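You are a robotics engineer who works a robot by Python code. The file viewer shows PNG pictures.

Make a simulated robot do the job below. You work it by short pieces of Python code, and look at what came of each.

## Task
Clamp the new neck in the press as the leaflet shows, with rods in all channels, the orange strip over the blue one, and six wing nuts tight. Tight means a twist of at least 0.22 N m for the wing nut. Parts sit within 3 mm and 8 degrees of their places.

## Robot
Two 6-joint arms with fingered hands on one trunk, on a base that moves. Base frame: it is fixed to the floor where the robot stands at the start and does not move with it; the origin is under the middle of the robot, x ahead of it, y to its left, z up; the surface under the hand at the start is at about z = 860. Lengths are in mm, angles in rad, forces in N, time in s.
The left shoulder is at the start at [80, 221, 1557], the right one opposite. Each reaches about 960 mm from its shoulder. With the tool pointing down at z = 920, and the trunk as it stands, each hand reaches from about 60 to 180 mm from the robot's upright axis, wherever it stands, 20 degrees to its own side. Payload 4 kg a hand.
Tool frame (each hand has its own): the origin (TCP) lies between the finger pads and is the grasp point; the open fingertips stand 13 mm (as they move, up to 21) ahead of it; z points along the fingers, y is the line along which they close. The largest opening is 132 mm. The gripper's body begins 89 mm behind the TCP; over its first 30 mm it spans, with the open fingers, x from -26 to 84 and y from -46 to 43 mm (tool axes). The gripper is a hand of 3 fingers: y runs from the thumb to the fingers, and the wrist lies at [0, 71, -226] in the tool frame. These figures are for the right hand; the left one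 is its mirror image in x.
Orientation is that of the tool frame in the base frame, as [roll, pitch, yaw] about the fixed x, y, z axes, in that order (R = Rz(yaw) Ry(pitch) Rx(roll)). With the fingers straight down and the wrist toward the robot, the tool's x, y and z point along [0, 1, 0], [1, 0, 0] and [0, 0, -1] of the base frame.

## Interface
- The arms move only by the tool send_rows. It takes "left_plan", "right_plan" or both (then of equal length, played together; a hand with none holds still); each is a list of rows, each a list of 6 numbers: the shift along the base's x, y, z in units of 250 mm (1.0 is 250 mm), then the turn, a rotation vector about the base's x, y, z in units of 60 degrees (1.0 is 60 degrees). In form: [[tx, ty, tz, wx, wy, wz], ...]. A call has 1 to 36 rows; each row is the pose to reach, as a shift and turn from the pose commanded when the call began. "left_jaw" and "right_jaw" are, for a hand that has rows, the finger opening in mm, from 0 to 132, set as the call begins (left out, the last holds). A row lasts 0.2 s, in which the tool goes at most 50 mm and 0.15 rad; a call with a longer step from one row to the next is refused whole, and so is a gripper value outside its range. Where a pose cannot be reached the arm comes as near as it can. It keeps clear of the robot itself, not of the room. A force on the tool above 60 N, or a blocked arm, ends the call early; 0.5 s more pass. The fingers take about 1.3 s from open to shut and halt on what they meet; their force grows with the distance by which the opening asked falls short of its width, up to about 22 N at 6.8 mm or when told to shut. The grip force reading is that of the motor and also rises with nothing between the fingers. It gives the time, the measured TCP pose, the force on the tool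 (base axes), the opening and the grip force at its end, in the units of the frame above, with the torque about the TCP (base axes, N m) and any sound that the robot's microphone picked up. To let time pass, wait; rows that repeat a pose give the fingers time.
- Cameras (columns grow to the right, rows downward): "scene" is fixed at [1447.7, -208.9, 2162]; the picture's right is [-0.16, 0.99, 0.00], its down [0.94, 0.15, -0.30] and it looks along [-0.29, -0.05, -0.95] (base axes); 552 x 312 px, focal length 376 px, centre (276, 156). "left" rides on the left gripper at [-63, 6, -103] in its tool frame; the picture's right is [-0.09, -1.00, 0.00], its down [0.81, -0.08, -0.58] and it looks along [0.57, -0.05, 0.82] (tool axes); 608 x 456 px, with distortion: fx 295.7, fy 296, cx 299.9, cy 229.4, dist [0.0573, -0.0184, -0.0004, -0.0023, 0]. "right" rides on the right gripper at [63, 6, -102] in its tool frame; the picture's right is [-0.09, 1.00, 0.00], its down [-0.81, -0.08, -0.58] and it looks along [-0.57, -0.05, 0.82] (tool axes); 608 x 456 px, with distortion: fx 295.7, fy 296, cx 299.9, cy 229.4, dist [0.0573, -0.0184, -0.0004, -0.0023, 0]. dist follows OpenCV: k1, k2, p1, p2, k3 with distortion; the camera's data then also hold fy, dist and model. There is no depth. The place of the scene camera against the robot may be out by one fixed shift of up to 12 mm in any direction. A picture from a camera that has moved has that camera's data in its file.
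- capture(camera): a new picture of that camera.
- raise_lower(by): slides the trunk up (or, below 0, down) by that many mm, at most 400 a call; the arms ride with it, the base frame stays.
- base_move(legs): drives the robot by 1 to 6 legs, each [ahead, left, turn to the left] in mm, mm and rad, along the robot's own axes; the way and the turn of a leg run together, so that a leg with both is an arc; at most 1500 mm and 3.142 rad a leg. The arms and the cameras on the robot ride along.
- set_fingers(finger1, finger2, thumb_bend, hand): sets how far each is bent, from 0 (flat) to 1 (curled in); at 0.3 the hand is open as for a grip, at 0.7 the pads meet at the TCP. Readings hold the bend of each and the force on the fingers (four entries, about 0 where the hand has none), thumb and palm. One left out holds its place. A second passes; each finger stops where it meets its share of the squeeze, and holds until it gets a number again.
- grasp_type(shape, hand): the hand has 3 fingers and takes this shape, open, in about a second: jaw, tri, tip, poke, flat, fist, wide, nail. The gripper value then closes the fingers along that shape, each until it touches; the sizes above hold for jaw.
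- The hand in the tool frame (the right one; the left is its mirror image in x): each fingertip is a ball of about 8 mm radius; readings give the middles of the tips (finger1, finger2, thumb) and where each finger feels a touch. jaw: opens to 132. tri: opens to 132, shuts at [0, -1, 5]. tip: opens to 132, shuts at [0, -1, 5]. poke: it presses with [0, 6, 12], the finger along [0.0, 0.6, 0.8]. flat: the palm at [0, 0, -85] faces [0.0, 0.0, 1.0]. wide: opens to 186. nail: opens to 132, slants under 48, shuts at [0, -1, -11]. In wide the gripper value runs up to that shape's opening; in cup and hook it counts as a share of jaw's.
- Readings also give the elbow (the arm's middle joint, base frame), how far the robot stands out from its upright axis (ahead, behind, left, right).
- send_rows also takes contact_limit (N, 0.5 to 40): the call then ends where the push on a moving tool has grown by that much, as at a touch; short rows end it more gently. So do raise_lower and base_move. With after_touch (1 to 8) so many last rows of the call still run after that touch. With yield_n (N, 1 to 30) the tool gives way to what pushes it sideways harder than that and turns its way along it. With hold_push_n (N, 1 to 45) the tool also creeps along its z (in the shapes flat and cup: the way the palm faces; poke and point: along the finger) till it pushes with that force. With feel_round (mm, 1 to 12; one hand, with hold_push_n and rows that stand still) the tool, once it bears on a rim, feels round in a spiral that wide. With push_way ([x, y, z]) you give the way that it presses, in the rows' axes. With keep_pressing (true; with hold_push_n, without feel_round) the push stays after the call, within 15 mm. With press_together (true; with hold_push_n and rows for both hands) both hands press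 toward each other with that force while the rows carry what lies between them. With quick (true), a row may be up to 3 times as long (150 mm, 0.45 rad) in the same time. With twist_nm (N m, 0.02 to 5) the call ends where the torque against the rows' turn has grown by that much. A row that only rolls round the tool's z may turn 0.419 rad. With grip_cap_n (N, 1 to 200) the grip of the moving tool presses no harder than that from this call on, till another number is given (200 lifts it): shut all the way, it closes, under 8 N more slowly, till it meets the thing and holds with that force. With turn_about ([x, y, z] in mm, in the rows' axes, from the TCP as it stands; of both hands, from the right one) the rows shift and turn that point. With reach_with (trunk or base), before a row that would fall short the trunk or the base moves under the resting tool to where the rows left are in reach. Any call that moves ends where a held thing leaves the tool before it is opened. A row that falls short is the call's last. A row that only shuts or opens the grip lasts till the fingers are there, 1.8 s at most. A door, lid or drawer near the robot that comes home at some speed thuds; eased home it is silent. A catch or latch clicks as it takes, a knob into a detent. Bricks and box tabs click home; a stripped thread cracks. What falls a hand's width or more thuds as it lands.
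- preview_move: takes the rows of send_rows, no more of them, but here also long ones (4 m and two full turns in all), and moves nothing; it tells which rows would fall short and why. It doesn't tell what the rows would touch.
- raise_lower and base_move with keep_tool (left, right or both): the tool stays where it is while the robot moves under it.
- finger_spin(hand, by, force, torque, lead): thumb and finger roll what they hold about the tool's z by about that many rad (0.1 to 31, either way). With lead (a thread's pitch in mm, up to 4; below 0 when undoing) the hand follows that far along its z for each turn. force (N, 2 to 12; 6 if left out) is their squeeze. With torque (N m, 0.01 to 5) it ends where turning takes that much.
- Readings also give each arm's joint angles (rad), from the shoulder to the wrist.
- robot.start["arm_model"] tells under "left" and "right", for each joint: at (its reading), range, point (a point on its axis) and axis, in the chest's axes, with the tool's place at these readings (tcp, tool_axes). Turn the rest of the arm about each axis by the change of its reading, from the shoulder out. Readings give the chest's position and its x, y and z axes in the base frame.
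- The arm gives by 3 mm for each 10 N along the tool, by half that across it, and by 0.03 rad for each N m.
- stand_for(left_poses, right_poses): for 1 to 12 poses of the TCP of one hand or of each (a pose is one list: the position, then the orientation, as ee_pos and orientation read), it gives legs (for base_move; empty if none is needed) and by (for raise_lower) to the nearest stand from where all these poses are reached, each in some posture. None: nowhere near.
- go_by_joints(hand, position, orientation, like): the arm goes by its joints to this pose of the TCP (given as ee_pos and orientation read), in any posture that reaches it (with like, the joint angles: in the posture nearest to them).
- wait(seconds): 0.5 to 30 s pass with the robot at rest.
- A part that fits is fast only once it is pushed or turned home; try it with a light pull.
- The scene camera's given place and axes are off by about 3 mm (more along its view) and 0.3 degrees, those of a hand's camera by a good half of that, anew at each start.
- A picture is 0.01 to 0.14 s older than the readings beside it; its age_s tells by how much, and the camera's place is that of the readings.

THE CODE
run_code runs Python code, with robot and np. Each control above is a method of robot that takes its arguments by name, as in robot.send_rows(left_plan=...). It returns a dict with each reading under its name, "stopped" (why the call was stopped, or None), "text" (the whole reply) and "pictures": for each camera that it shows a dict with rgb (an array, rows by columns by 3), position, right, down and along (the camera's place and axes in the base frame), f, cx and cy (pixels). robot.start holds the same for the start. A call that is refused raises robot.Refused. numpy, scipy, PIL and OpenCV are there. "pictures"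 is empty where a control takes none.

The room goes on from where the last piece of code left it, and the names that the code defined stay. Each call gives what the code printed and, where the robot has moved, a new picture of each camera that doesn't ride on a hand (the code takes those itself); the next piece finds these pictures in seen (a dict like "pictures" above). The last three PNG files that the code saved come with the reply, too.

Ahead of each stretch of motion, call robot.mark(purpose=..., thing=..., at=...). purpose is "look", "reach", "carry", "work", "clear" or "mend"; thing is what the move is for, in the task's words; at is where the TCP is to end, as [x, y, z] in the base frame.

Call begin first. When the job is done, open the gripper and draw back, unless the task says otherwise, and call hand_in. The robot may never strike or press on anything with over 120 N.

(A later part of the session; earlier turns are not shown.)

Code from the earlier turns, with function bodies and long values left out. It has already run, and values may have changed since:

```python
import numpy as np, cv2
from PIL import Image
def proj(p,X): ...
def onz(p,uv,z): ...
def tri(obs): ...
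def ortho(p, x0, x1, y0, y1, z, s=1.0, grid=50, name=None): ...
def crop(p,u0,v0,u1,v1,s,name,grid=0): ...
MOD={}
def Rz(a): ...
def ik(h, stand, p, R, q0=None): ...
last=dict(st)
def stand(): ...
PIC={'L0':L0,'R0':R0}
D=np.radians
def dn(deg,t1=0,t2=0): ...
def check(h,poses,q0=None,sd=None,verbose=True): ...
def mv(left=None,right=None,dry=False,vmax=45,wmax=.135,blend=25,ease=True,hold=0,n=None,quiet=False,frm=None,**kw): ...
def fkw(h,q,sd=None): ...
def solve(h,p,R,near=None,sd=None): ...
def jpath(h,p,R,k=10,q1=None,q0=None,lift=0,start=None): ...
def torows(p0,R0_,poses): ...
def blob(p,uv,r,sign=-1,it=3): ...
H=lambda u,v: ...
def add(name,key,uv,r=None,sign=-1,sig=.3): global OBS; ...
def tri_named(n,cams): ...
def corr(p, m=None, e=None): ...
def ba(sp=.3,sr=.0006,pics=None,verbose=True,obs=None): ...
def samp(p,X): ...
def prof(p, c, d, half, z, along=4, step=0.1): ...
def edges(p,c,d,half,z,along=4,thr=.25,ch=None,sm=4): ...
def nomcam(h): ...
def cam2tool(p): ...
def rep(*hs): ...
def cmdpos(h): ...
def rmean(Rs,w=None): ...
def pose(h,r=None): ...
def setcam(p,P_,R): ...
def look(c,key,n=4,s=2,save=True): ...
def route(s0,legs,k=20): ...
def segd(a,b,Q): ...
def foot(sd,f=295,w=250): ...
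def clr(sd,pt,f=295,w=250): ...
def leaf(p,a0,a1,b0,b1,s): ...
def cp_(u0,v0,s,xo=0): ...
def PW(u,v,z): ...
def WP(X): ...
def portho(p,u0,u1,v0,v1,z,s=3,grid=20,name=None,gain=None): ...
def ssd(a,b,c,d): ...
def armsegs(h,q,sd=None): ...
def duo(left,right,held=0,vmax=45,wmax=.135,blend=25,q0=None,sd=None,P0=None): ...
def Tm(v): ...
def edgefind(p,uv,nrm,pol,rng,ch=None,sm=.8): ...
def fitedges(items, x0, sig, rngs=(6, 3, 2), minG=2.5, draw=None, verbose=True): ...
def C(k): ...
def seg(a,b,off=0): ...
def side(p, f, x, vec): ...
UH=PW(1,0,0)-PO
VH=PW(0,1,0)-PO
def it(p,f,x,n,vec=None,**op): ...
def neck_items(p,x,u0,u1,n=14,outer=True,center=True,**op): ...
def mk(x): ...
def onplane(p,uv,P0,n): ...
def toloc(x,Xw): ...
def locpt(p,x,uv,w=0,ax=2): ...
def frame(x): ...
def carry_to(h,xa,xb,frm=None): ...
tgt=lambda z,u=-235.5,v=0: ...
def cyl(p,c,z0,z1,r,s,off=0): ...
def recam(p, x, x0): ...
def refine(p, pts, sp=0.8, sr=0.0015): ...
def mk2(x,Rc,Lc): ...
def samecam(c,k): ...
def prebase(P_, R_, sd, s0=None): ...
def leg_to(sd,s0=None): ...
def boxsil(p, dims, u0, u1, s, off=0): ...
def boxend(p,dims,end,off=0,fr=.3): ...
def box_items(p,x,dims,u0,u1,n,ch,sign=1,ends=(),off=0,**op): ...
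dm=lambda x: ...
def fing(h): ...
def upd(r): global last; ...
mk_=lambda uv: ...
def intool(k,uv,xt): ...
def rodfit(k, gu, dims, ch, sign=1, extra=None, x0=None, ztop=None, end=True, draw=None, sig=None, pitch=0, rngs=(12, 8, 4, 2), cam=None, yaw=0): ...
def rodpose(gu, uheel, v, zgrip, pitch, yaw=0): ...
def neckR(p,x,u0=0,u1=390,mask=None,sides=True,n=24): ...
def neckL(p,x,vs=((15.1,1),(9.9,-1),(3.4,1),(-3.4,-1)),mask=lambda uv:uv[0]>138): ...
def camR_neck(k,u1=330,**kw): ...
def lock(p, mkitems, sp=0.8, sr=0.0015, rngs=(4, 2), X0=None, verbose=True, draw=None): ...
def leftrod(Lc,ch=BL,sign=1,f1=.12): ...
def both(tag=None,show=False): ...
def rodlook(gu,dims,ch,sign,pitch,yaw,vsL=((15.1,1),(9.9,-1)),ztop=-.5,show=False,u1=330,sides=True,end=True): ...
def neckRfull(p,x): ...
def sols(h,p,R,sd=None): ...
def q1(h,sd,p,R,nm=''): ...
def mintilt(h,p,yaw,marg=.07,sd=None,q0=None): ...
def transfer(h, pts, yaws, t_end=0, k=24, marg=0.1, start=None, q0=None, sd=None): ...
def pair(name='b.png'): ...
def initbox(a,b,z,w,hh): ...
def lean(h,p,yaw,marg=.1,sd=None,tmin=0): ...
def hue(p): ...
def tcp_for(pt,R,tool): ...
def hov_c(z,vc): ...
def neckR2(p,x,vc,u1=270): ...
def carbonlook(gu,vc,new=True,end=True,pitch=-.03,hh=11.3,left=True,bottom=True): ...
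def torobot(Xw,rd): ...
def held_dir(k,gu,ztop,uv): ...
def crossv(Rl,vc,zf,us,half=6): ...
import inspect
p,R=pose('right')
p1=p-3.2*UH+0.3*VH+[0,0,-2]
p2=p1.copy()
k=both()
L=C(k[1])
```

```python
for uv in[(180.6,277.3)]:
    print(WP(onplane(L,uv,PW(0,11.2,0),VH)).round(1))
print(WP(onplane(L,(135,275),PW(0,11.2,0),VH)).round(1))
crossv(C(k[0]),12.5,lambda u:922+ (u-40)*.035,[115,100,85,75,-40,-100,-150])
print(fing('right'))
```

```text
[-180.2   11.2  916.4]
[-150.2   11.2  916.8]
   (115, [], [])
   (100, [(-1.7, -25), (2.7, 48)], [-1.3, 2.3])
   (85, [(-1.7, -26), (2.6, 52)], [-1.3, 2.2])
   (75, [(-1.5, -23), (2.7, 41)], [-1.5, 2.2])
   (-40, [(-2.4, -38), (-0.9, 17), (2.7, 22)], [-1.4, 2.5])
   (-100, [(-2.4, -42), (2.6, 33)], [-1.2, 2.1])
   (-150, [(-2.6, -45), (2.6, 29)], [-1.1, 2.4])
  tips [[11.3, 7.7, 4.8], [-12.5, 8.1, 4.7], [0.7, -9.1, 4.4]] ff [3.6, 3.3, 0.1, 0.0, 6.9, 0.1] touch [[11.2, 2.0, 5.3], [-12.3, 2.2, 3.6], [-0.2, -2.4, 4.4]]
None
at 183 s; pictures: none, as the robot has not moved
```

```python
p,R=pose('right')
p2=p-0.45*VH+[0,0,-1.2]
mv(right=[(p2,R)],n=2,contact_limit=3)
k=both();pair();print(WP(pose('right')[0]))
crossv(C(k[0]),12.5,lambda u:921+ (u-40)*.028,[100,85,75,-40,-100,-150])
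```

```text
plan right n 2 minmarg 0.61 maxdq 0.00 elbowz 1168 err 0.0 q end [-0.86  0.28  1.36 -0.6  -1.39 -1.93] elbow [1385. -294. 1168.]
  >> ["right joints allow a turn about the tool's z of: [1.222, -0.873]"]
t 184.1 stopped None | stand [1585.8   -340.2     -2.776 1518.9  ]
  right [1211.4 -620.7  924.8] rd- [-0.7 -0.2 -0.2] yaw 3.03 z [0.052 0.005] F [0.3, 2.9, -0.7] T [0.01, -0.06, 0.02] w 0.7 g 7.7 q [-0.86  0.28  1.36 -0.6  -1.4  -1.93]
[ 37.70393332  12.39714033 924.7709272 ]
   (100, [(-1.9, -20), (2.5, 41)], [-1.5, 2.3])
   (85, [(-1.8, -25), (2.5, 46)], [-1.4, 2.1])
   (75, [(-1.6, -20), (2.6, 38)], [-1.5, 2.1])
   (-40, [(-2.5, -37), (-1.1, 18), (2.7, 19)], [-1.5, 2.4])
   (-100, [(-2.6, -41), (2.6, 31)], [-1.3, 2.1])
   (-150, [(-2.7, -42), (2.7, 28)], [-1.3, 2.1])
at 184 s; pictures: scene, b.png
```

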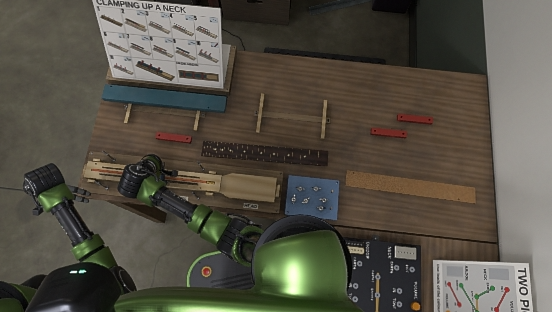

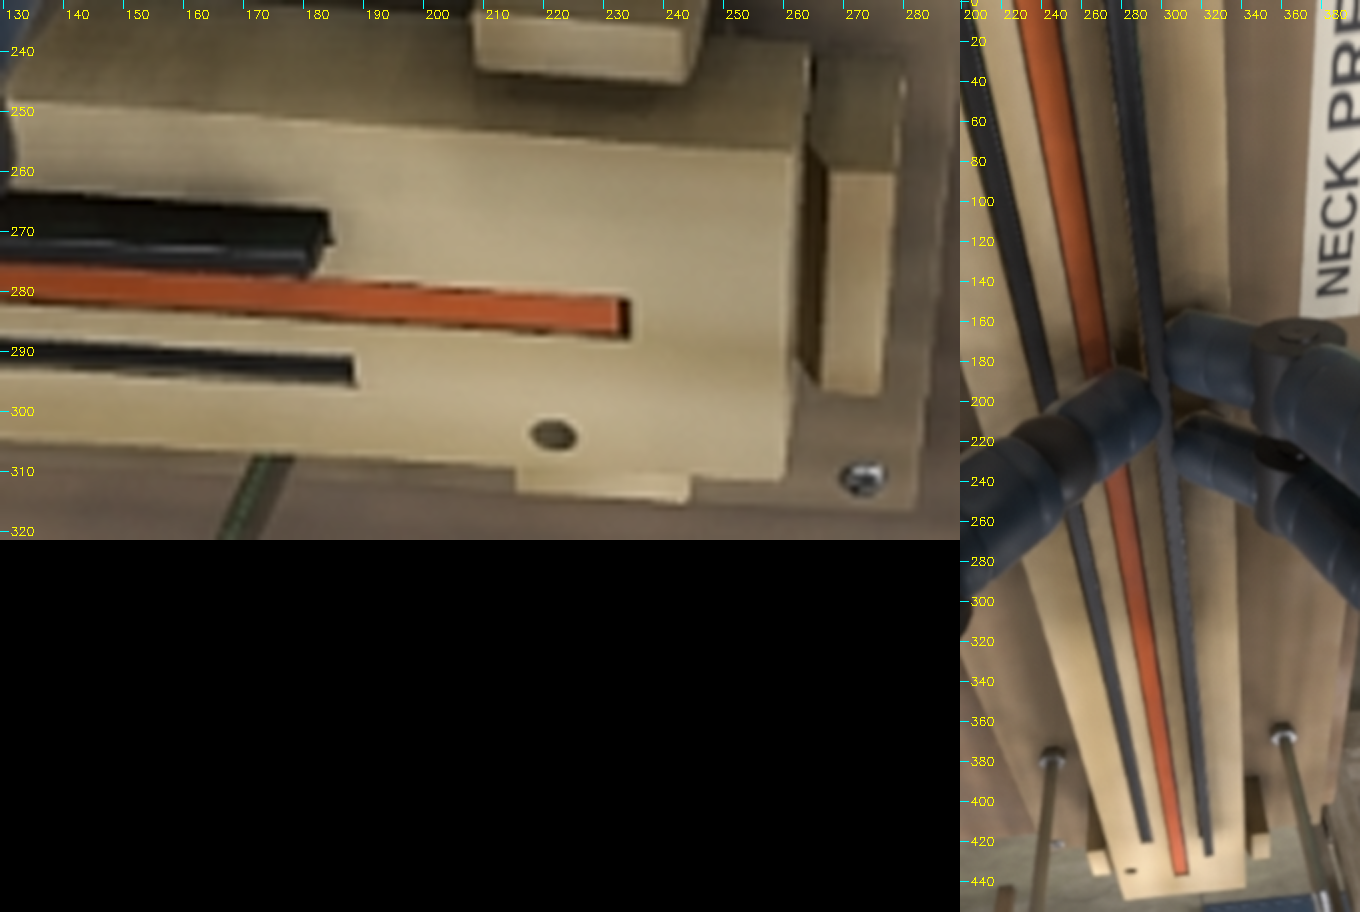

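```python
p,R=pose('right')
p2=p+0.6*UH
mv(right=[(p2,R)],n=1,quiet=True)
robot.mark(purpose='clear',thing='second black rod',at=list(PW(175,0,1020)))
p,R=pose('right')
mv(right=[(p,R)],n=1,right_jaw=11)
k=both();pair();print(WP(pose('right')[0]))
```

```text
>> ["right joints allow a turn about the tool's z of: [1.222, -0.873]"]
  plan right n 1 minmarg 0.61 maxdq 0.00 elbowz 1168 err 0.0 q end [-0.87  0.28  1.36 -0.6  -1.39 -1.93] elbow [1385. -294. 1168.]
  >> ["right joints allow a turn about the tool's z of: [1.222, -0.873]"]
t 185.4 stopped None | stand [1585.2   -341.6     -2.776 1517.5  ]
  right [1210.7 -621.3  924.1] rd- [-0.2  1.1  1.6] yaw 3.04 z [0.051 0.003] F [0.1, 0.4, 0.3] T [0.0, 0.03, 0.02] w 9.9 g 0.0 q [-0.86  0.28  1.36 -0.6  -1.39 -1.93]
[ 37.13538562  11.61714889 924.11431319]
at 186 s; pictures: scene, b.png
```

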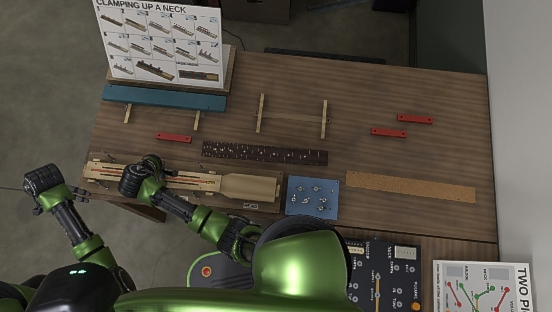

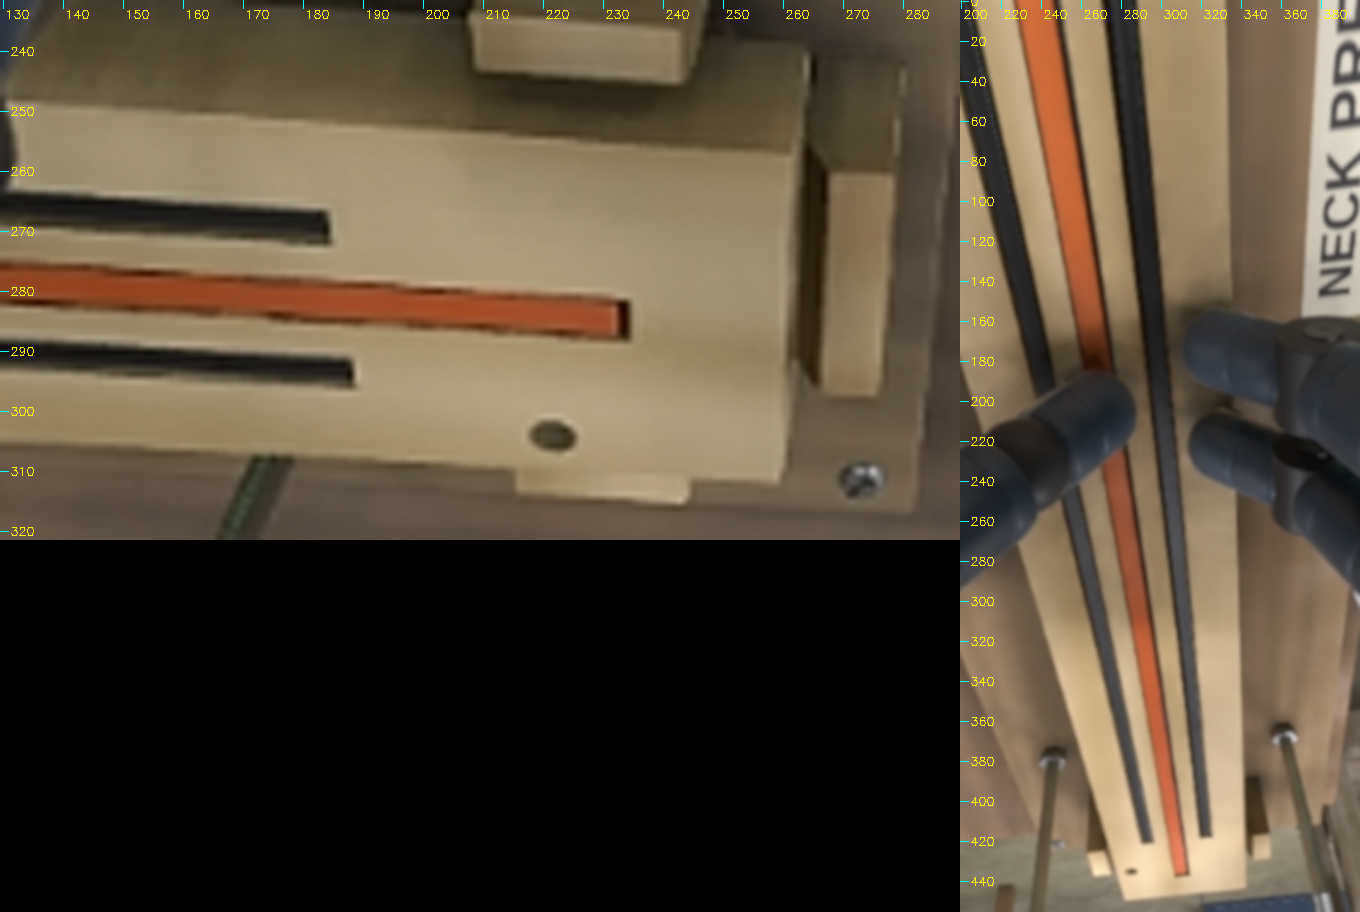

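```python
print(list(PIC.keys()))
ims=[]
for k in PIC:
    try: c=C(k)
    except Exception as e: continue
    uv=proj(c,np.array([[1147,-40,870],[1209,-39,870]]))
    if np.all(np.isfinite(uv)) and np.all((uv>5)&(uv<[600,450])): print(k,uv.round(0).tolist(),np.linalg.norm(c['position']-[1180,-40,870]).round(0),c['position'].round(0))
```

```text
['L0', 'R0', 'L1', 'R1', 'R2', 'L2', 'S0', 'R3', 'R4', 'L3', 'R5', 'L4', 'R6', 'L5', 'R7', 'L6', 'R8', 'L7', 'R9', 'L8', 'R10', 'R11', 'R12', 'R13', 'R14', 'R15', 'R16', 'L9', 'R17', 'L17', 'R18', 'L18', 'R19', 'L19', 'R20', 'L20', 'R21', 'R22', 'R23', 'R24', 'L21', 'L22', 'L23', 'L24', 'Rb1', 'Rb2', 'Rb3', 'Rb4', 'R25', 'L25', 'R26', 'L26', 'R27', 'L27', 'R28', 'L28', 'R29', 'L29', 'Ra1', 'Ra2', 'Ra3', 'Ra4', 'R30', 'L30', 'R31', 'L31', 'R32', 'L32', 'R33', 'L33', 'R34', 'L34', 'R35', 'L35', 'R36', 'L36']
L2 [[277.0, 221.0], [300.0, 234.0]] 652.0 [ 982.  277. 1404.]
S0 [[331.0, 192.0], [330.0, 209.0]] 1334.0 [1452. -203. 2166.]
R5 [[233.0, 361.0], [213.0, 362.0]] 1053.0 [ 893. -904. 1399.]
at 186 s; pictures: none, as the robot has not moved
```

```python
c=C('L2');crop(PIC['L2'],230,160,360,260,9,'a.png',10)
S=corr(PIC['S0'])
crop(PIC['S0'],275,165,350,230,13,'b.png',10)
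ortho(c,1100,1270,-210,10,866,5,20,'c.png');
```

```text
at 186 s; pictures: a.png, b.png, c.png
```

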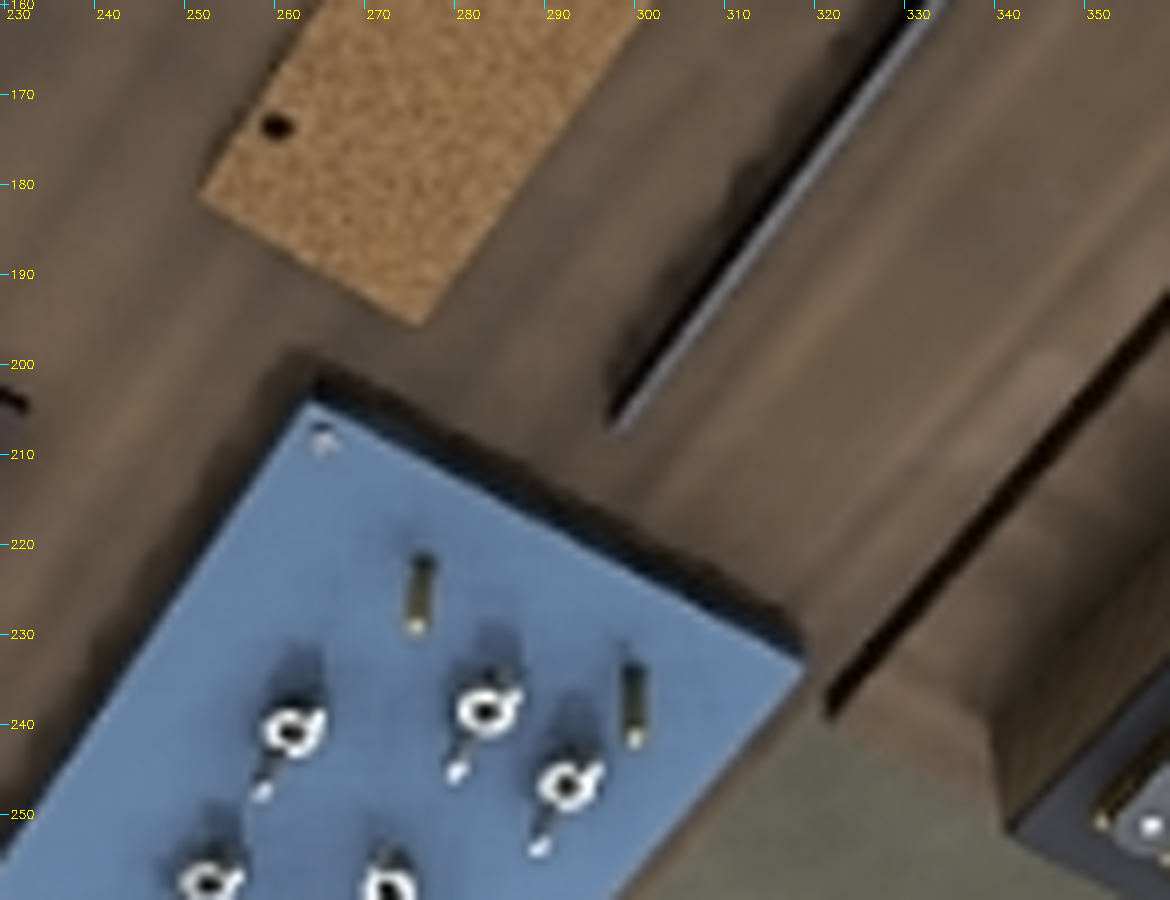

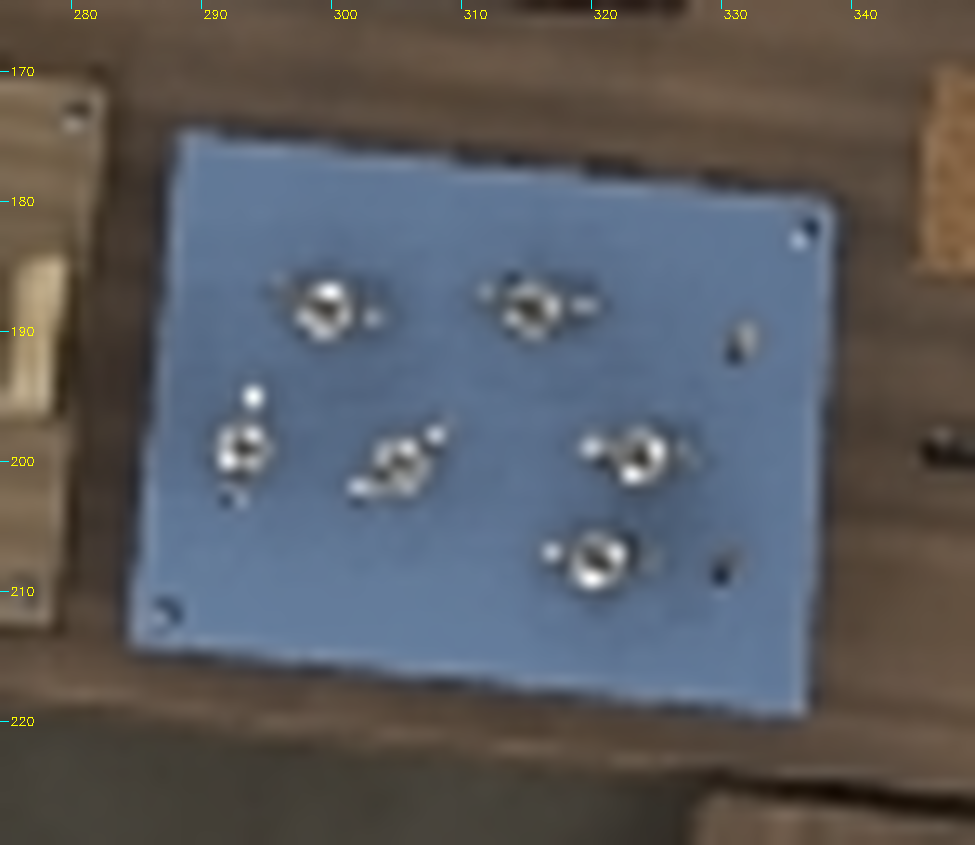

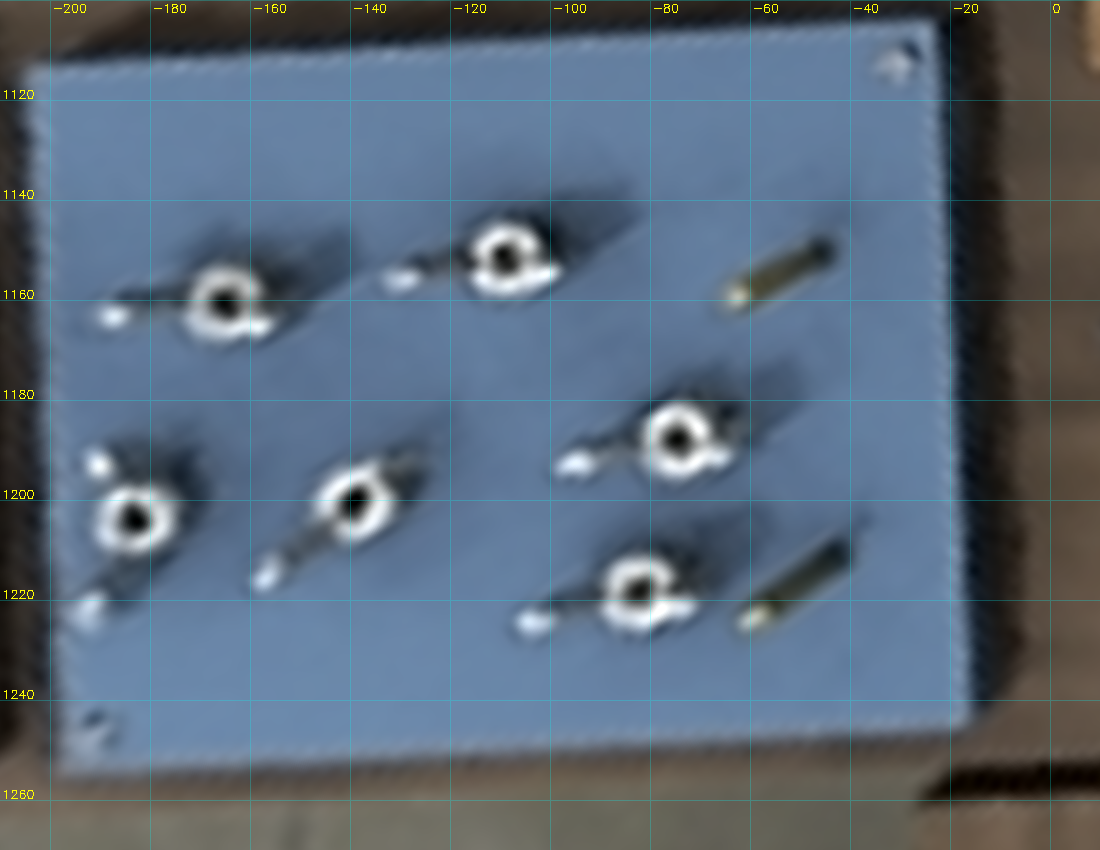

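```python
c=C('L2')
for n_,a,b in(('pin1 top',(275.8,229),(331.9,190.2)),('pin1 base',(276.6,222),(331.2,191.8)),('pin2 top',(300.1,241.5),(330.6,207.3)),('pin2 base',(300,234),(330,208.5)),('corner',(263.8,204.2),(338.8,180)),('corner2',(319,233.5),(336.5,219.7)),('nut',(283.5,238.6),(323.6,199.6)),('nut',(262,241),(315.4,188.4)),('nut',(292.5,246.8),(320.5,207.5))):
    X_,e=tri([(c,a),(S,b)]);print(n_,X_.round(1),e)
```

```text
pin1 top [1148.4  -42.   898.2] [array([-0.,  0.]), array([0., 0.])]
pin1 base [1148.2  -40.9  873.5] [array([ 0.2, -0. ]), array([-0. , -0.1])]
pin2 top [1208.4  -39.3  898.4] [array([-0.3,  0. ]), array([0.1, 0.2])]
pin2 base [1207.7  -37.9  873.1] [array([-0.1,  0. ]), array([0., 0.])]
corner [1102.1  -19.1  874.3] [array([-0.,  0.]), array([0., 0.])]
corner2 [1241.8  -11.8  872.6] [array([ 0.3, -0. ]), array([-0.1, -0.1])]
nut [1182.   -64.5  881.3] [array([-0.,  0.]), array([0., 0.])]
nut [1147.1  -97.7  881.5] [array([ 0.1, -0. ]), array([-0., -0.])]
nut [1211.1  -71.7  881.7] [array([-0.1,  0. ]), array([0., 0.])]
at 186 s; pictures: none, as the robot has not moved
```

```python
for n_,a,b in(('wing a',(280.3,245.3),(320,198.7)),('wing b',(289.3,253.7),(317,207)),('wing c',(258.7,247.3),(311.8,187))):
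    X_,e=tri([(c,a),(S,b)]);print(n_,X_.round(1),e)
sd0=stand()
P1=np.array([1148.3,-41.5,899]);P2=np.array([1208,-38.6,899]);HH=PW(169.5,22.5,936);HL=PW(-205.1,-22.5,936)
def margs(h,sd,p,yaws,t=0):
    o=[]
    for y in yaws:
        s=[a for a in ik(h,sd,p,dn(y,-t)) if abs(a['q'][3])<2]
        o.append('%d:%s'%(y,'-' if not s else '%.2f/%.1f'%(max(s,key=lambda a:a['marg'])['marg'],max(s,key=lambda a:a['marg'])['q'][5])))
    return ' '.join(o)
for sd in(sd0,(sd0[0],sd0[1],sd0[2],1370),(1560,-620,D(190),1490)):
    print(np.round(sd,2))
    for n_,p_ in(('P1',P1),('P2',P2),('HH',HH),('HL',HL)): print('  ',n_,margs('right',sd,p_,range(180,430,20)))
```

```text
wing a [1182.9  -78.   890.6] [array([-0.1,  0. ]), array([0. , 0.1])]
wing b [1212.7  -85.1  891.6] [array([ 0.2, -0. ]), array([-0.1, -0.1])]
wing c [1147.  -111.   890.5] [array([-0.3,  0. ]), array([0.1, 0.2])]
[1585.2  -341.6    -2.78 1517.5 ]
   P1 180:- 200:- 220:- 240:0.17/-1.4 260:0.39/-1.6 280:0.63/-1.9 300:0.62/-2.2 320:0.33/-2.7 340:- 360:0.49/2.5 380:0.64/2.1 400:0.55/1.8 420:0.32/1.5
   P2 180:- 200:- 220:0.03/-1.1 240:0.22/-1.4 260:0.45/-1.6 280:0.56/-1.9 300:0.52/-2.3 320:0.20/-2.8 340:0.16/2.8 360:0.52/2.3 380:0.55/1.9 400:0.47/1.6 420:0.24/1.4
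   HH 180:- 200:- 220:- 240:- 260:- 280:- 300:- 320:0.13/-1.5 340:0.35/-1.7 360:0.57/-2.0 380:0.66/-2.3 400:0.25/-2.8 420:-
   HL 180:- 200:- 220:- 240:- 260:- 280:- 300:- 320:- 340:- 360:- 380:- 400:- 420:-
[1585.2  -341.6    -2.78 1370.  ]
   P1 180:- 200:- 220:- 240:- 260:0.06/-1.9 280:0.27/-2.2 300:0.23/-2.4 320:0.20/-2.8 340:- 360:0.21/2.7 380:0.25/2.3 400:0.20/2.1 420:-
   P2 180:- 200:- 220:- 240:- 260:0.11/-1.9 280:0.15/-2.2 300:0.11/-2.5 320:0.09/-2.9 340:0.07/2.9 360:0.11/2.5 380:0.15/2.2 400:0.13/1.9 420:-
   HH 180:- 200:- 220:- 240:- 260:- 280:- 300:- 320:- 340:0.02/-2.0 360:0.21/-2.3 380:0.37/-2.5 400:0.14/-2.9 420:-
   HL 180:- 200:- 220:- 240:- 260:- 280:- 300:- 320:- 340:- 360:- 380:- 400:0.47/-2.4 420:0.13/-2.9
[1560.   -620.      3.32 1490.  ]
   P1 180:- 200:0.12/-1.2 220:0.31/-1.5 240:0.51/-1.8 260:0.72/-2.1 280:0.50/-2.5 300:0.06/-2.9 320:0.14/2.9 340:0.58/2.4 360:0.66/2.1 380:0.47/1.8 400:0.27/1.5 420:0.09/1.2
   P2 180:- 200:0.14/-1.3 220:0.34/-1.6 240:0.55/-1.9 260:0.76/-2.2 280:0.37/-2.6 300:- 320:0.29/2.7 340:0.57/2.3 360:0.53/2.0 380:0.38/1.7 400:0.18/1.4 420:0.00/1.1
   HH 180:- 200:- 220:- 240:- 260:- 280:0.00/-1.4 300:0.23/-1.6 320:0.35/-1.9 340:0.31/-2.2 360:0.29/-2.7 380:- 400:0.30/2.5 420:0.32/2.1
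   HL 180:0.00/1.1 200:- 220:- 240:- 260:- 280:- 300:- 320:0.15/-1.4 340:0.35/-1.7 360:0.54/-2.0 380:0.69/-2.3 400:0.31/-2.7 420:-
at 186 s; pictures: none, as the robot has not moved
```

```python
crop(PIC['S0'],0,0,552,312,2,'a.png',50)
ims=[]
for k in ['L2','L4','L3','L5','R4','R5','R6','L6','R10','L8','R3','R2']:
    cc=C(k);im=ortho(cc,900,2300,-1700,500,0,.2,200);cv2.putText(im,k,(200,30),0,.7,(255,0,0),2);ims.append(im)
Image.fromarray(np.vstack([np.hstack(ims[i:i+3]) for i in range(0,12,3)])).save('b.png')
```

```text
at 186 s; pictures: a.png, b.png
```

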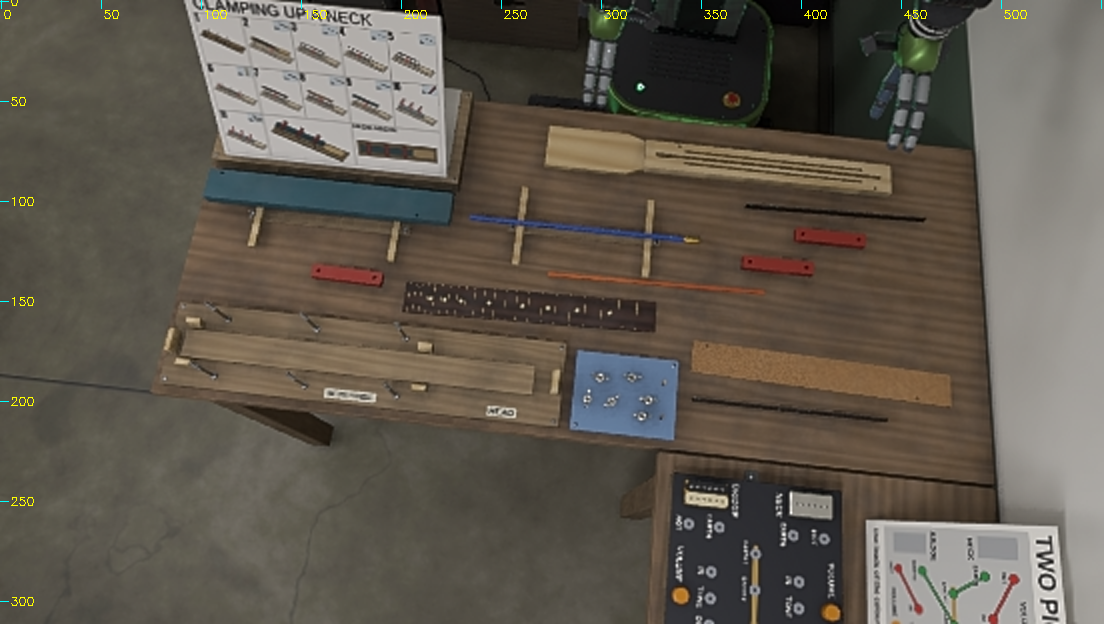

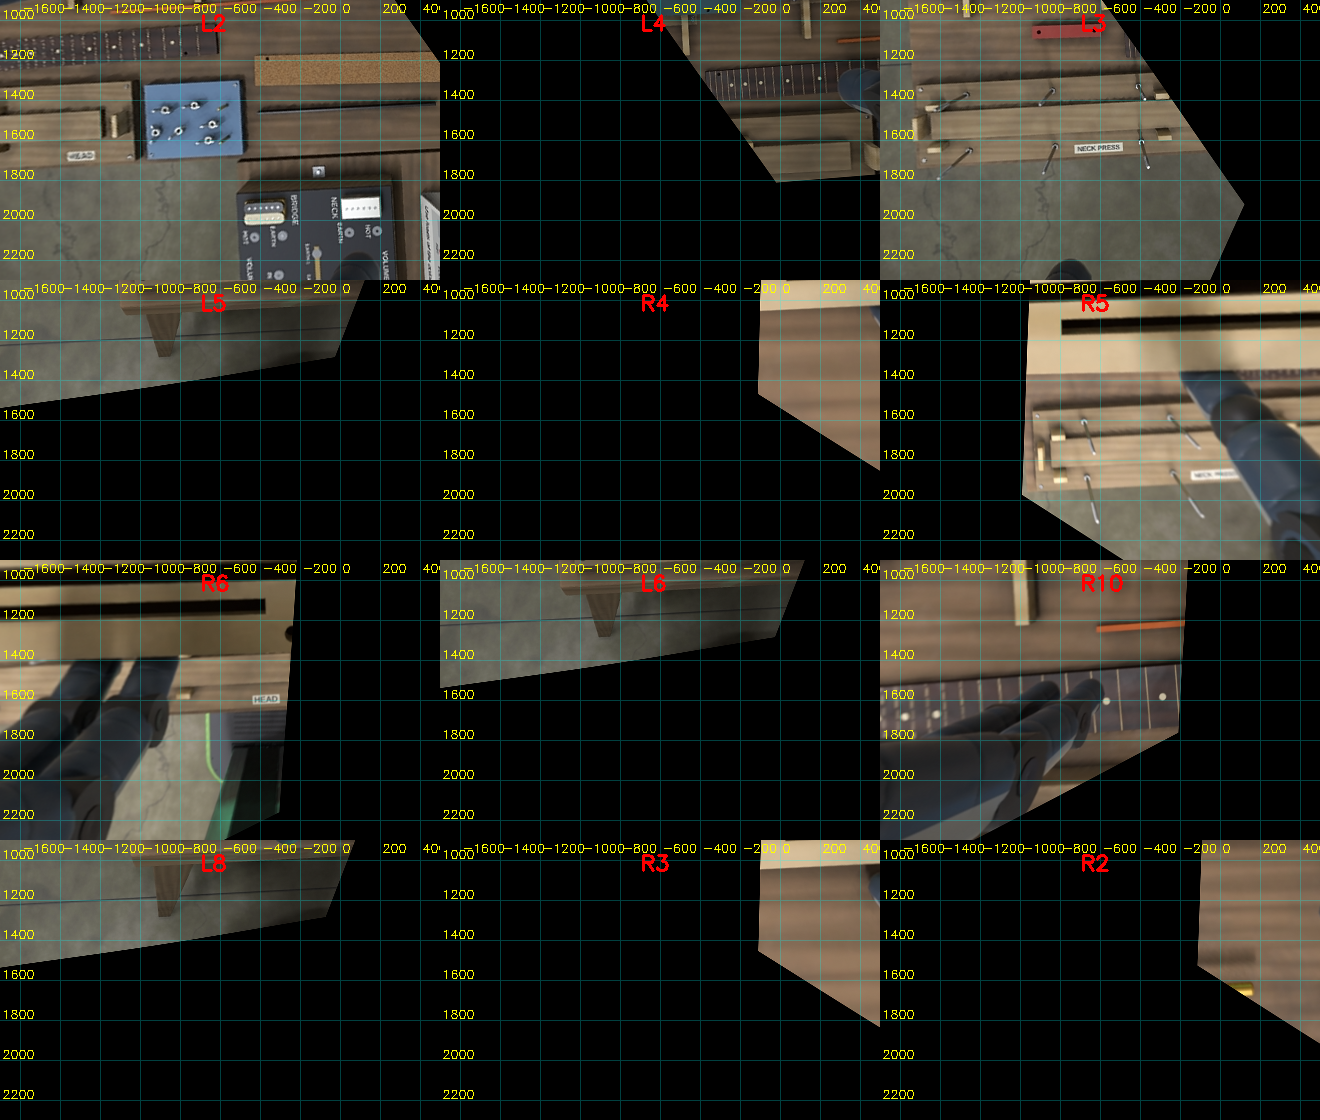

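```python
print(MOD['right']['rg'].round(2),MOD['right']['pt'].round(0))
LEG=[(1282,-915),(1282,-858),(1276,-8),(1340,-8)]
def best(h,sd,p,yaws,br,t=0):
    b=(-1,None)
    for y in yaws:
        d=np.array(p)[:2]+71*np.array([np.cos(D(y)),np.sin(D(y))])-(np.array(sd[:2])+Rz(sd[2])[:2,:2]@MOD[h]['pt'][0][:2])
        a=(np.arctan2(d[1],d[0])-sd[2]+np.pi)%(2*np.pi)-np.pi
        o=ik(h,sd,p,dn(y,-t),np.array([np.clip(a*MOD[h]['ax'][0][2],-1.8,1.8),.3,1.3,.5*br,-1.4,2.1*br]))[0]
        if o['ep']<1 and o['er']<.005 and o['q'][5]*br>0 and o['marg']>b[0]: b=(round(o['marg'],2),y)
    return b
import time;t0=time.time();res=[]
for sx in(1400,1460,1520):
  for sy in(-380,-440,-500,-560):
    for z in(1480,1540,1600):
        hd=D(190);b_=np.array([sx,sy])-Rz(hd)[:2,:2]@[80,-221];sd=(b_[0],b_[1],hd,z)
        r=[best('right',sd,P1,(-15,5,25),1),best('right',sd,P2,(-10,5,25),1),best('right',sd,HH,(72,85),1),best('right',sd,HL,(55,75),1)]
        res.append((min(a[0] for a in r),(sx,sy,z),np.round(sd[:2]),round(min(clr(sd,l) for l in LEG)),r))
res.sort(key=lambda a:-a[0])
for r in res[:10]:print(r)
print(time.time()-t0)
```

```text
[[-1.87  1.87]
 [-1.15  2.16]
 [ 0.03  2.57]
 [-2.86  2.86]
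 [-2.01  2.01]
 [-3.    3.  ]] [[  80. -221.  103.]
 [  80. -221.   -0.]
 [ 417. -228. -169.]
 [ 514. -230. -233.]
 [ 739. -235. -290.]
 [ 703. -235. -350.]]
(np.float64(0.5), (1520, -440, 1600), array([1637., -644.]), 92, [(np.float64(0.8), -15), (np.float64(0.68), -10), (np.float64(0.66), 72), (np.float64(0.5), 75)])
(np.float64(0.45), (1460, -500, 1600), array([1577., -704.]), 22, [(np.float64(0.63), -15), (np.float64(0.51), -10), (np.float64(0.5), 72), (np.float64(0.45), 75)])
(np.float64(0.45), (1520, -380, 1600), array([1637., -584.]), 102, [(np.float64(0.84), 5), (np.float64(0.76), -10), (np.float64(0.79), 72), (np.float64(0.45), 75)])
(np.float64(0.43), (1520, -500, 1600), array([1637., -704.]), 82, [(np.float64(0.43), -15), (np.float64(0.62), -10), (np.float64(0.52), 72), (np.float64(0.59), 75)])
(np.float64(0.42), (1520, -440, 1540), array([1637., -644.]), 92, [(np.float64(0.76), 5), (np.float64(0.68), -10), (np.float64(0.52), 72), (np.float64(0.42), 75)])
(np.float64(0.39), (1520, -500, 1540), array([1637., -704.]), 82, [(np.float64(0.73), -15), (np.float64(0.62), -10), (np.float64(0.39), 72), (np.float64(0.5), 75)])
(np.float64(0.37), (1460, -500, 1540), array([1577., -704.]), 22, [(np.float64(0.63), -15), (np.float64(0.51), -10), (np.float64(0.37), 72), (np.float64(0.38), 75)])
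(np.float64(0.35), (1460, -440, 1600), array([1577., -644.]), 33, [(np.float64(0.69), -15), (np.float64(0.56), -10), (np.float64(0.68), 72), (np.float64(0.35), 75)])
(np.float64(0.35), (1520, -380, 1540), array([1637., -584.]), 102, [(np.float64(0.84), 5), (np.float64(0.76), -10), (np.float64(0.65), 72), (np.float64(0.35), 75)])
(np.float64(0.35), (1520, -440, 1480), array([1637., -644.]), 92, [(np.float64(0.72), 5), (np.float64(0.68), -10), (np.float64(0.39), 72), (np.float64(0.35), 75)])
2.3576838970184326
at 186 s; pictures: none, as the robot has not moved
```

```python
SB=(1637,-644,D(190),stand()[3])
PT=(np.array([1190,-62,1005.]),dn(5))
pp,RR=prebase(*PT,SB);print(pp.round())
qn=[o for o in ik('right',stand(),pp,RR) if o['q'][5]>0 and abs(o['q'][3])<2][0]['q'];print(qn.round(2))
from scipy.spatial.transform import Rotation as Rot
def rpy(R): return [float(a) for a in Rot.from_matrix(R).as_euler('xyz')]
print(leg_to(SB));print([k for k in last if 'joint' in k],[last[k] for k in last if 'joint' in k])
p,R=pose('right');up=(PW(45,0,1045),dn(-5))
q0=solve('right',*up)
for s in np.linspace(0,1,9): a,b,pts=fkw('right',q0+s*(qn-q0));print(a.round(),b[:,2].round(2),pts[2].round())
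print(prebase(*pose('left'),stand(),SB))
```

```text
[1036.  145. 1005.]
[ 1.15  0.24  1.64  0.6  -1.51  2.15]
[30.816824552320718, 305.72286747735126, -0.1911547695849496]
['left_joint angles', 'right_joint angles', "left joints allow a turn about the tool's z of", "right joints allow a turn about the tool's z of"] [[0.391, 0.005, 0.0, 1.815, -0.527, -1.354, -2.286], [-0.862, 0.278, 0.0, 1.361, -0.602, -1.391, -1.93], [0.524, -1.047], [1.222, -0.873]]
[1199. -614. 1045.] [ 0. -0. -1.] [1380. -309. 1173.]
[1098. -605. 1042.] [-0.04 -0.37 -0.93] [1347. -289. 1172.]
[ 982. -551. 1054.] [-0.31 -0.57 -0.76] [1321. -261. 1170.]
[ 877. -441. 1067.] [-0.65 -0.46 -0.6 ] [1303. -229. 1169.]
[ 816. -287. 1071.] [-0.84 -0.11 -0.53] [1294. -195. 1168.]
[ 817. -121. 1059.] [-0.76  0.29 -0.59] [1294. -160. 1166.]
[ 875.   17. 1035.] [-0.45  0.49 -0.75] [1303. -127. 1165.]
[ 958.  104. 1012.] [-0.12  0.37 -0.92] [1319.  -98. 1163.]
[1036.  145. 1005.] [ 0.  0. -1.] [1342.  -74. 1162.]
(array([ 1266.0572866 , -1148.67153208,   964.40060217]), array([[-0.99005622,  0.14063203,  0.00336215],
       [ 0.14063088,  0.99006193, -0.00057777],
       [-0.00340999, -0.0000992 , -0.99999418]]))
at 186 s; pictures: none, as the robot has not moved
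```

```python
robot.mark(purpose='clear',thing='second black rod',at=list(up[0]))
mv(right=[(p+[0,0,25],R),up],right_jaw=40)
robot.mark(purpose='reach',thing='pin',at=list(PT[0]))
try:
    r=upd(robot.go_by_joints(hand='right',position=[float(a) for a in pp],orientation=rpy(RR),like=[float(a) for a in np.insert(qn,2,0)]));rep('right')
    print(r['text'][:300])
except robot.Refused as e: print('refused',e)
```

```text
plan right n 5 minmarg 0.29 maxdq 0.09 elbowz 1167 err 0.0 q end [-0.86  0.32  1.65 -0.68 -1.72 -2.02] elbow [1380. -309. 1173.]
  >> ["right joints allow a turn about the tool's z of: [0.524, -1.047]"]
t 187.8 stopped None | stand [1585.2   -341.7     -2.776 1517.5  ]
  right [1199.1 -613.6 1045. ] rd- [-0.   0.5  0.7] yaw -5.04 z [ 0.004 -0.   ] F [0.3, 0.9, 0.3] T [-0.02, 0.02, 0.03] w 39.1 g 0.1 q [-0.86  0.32  1.64 -0.68 -1.72 -2.01]
t 194.0 stopped None | stand [1585.1   -338.3     -2.776 1518.8  ]
  right [1035.4  144.9 1004.7] rd- [-0.8 -0.3  0.2] yaw 16.04 z [0.002 0.003] F [0.5, -0.5, 0.2] T [-0.04, 0.04, -0.02] w 39.1 g 0.0 q [ 1.15  0.24  1.64  0.6  -1.5   2.15]
clock: 194.0
left_ee_pos: [1316.4, -906.5, 967.7]
left_orientation: [-3.14, 0.004, -3.092]
left_force: [0.2, 1.5, -0.4]
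left_torque: [-0.01, -0.01, -0.03]
left_width: 131.9
left_finger_force: 0.0
left_shape: jaw
left_bend: [0.3, 0.3, 0.3]
left_finger forces: [0.1, 0.0, 0.1, 0.1, 0.0, 0.0]
left_finge
at 194 s; pictures: scene
```

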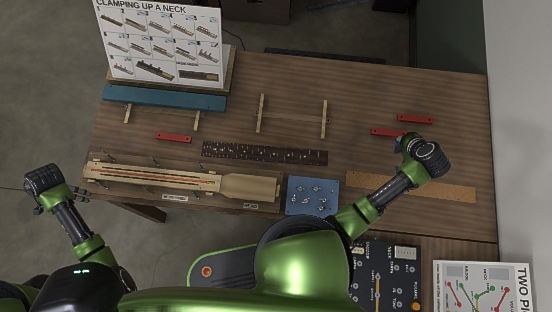

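```python
look('right','Rc1')
r=upd(robot.base_move(legs=[leg_to(SB)]));rep('right','left')
r=upd(robot.grasp_type(shape='tip',hand='right'));fing('right');rep('right')
look('right','Rp1');look('left','Lp1');
```

```text
t 196.3 stopped None | stand [1638.1   -642.3     -2.966 1519.7  ]
  right [1190.   -65.4 1003.9] rd- [-0.9  0.  -0.6] yaw 5.18 z [ 0.002 -0.   ] F [0.7, 0.3, 0.0] T [-0.04, -0.03, 0.05] w 39.1 g 0.1 q [ 1.15  0.24  1.65  0.6  -1.5   2.15]
  left [ 1267.2 -1150.9   967.4] rd- [-0.4  0.  -1. ] yaw 82.03 z [ 0.003 -0.004] F [0.0, -0.5, 0.2] T [-0.03, 0.02, -0.03] w 131.9 g 0.1 q [ 0.39  0.01  1.82 -0.53 -1.35 -2.29]
  tips [[12.3, 72.9, 5.9], [-11.5, 73.0, 5.9], [-0.3, -74.3, 5.0]] ff [0.1, 0.1, 0.0, 0.1, 0.0, 0.0] touch None
t 197.2 stopped None | stand [1637.    -646.8     -2.965 1518.9  ]
  right [1190.   -68.7 1004.6] rd- [ 0.  -0.3 -0.4] yaw 5.19 z [0.002 0.002] F [-0.4, 0.1, 0.6] T [0.01, 0.01, 0.01] w 131.0 g 0.0 q [ 1.15  0.24  1.65  0.6  -1.5   2.16]
at 197 s; pictures: scene, Rc1.png, Rp1.png, Lp1.png
```

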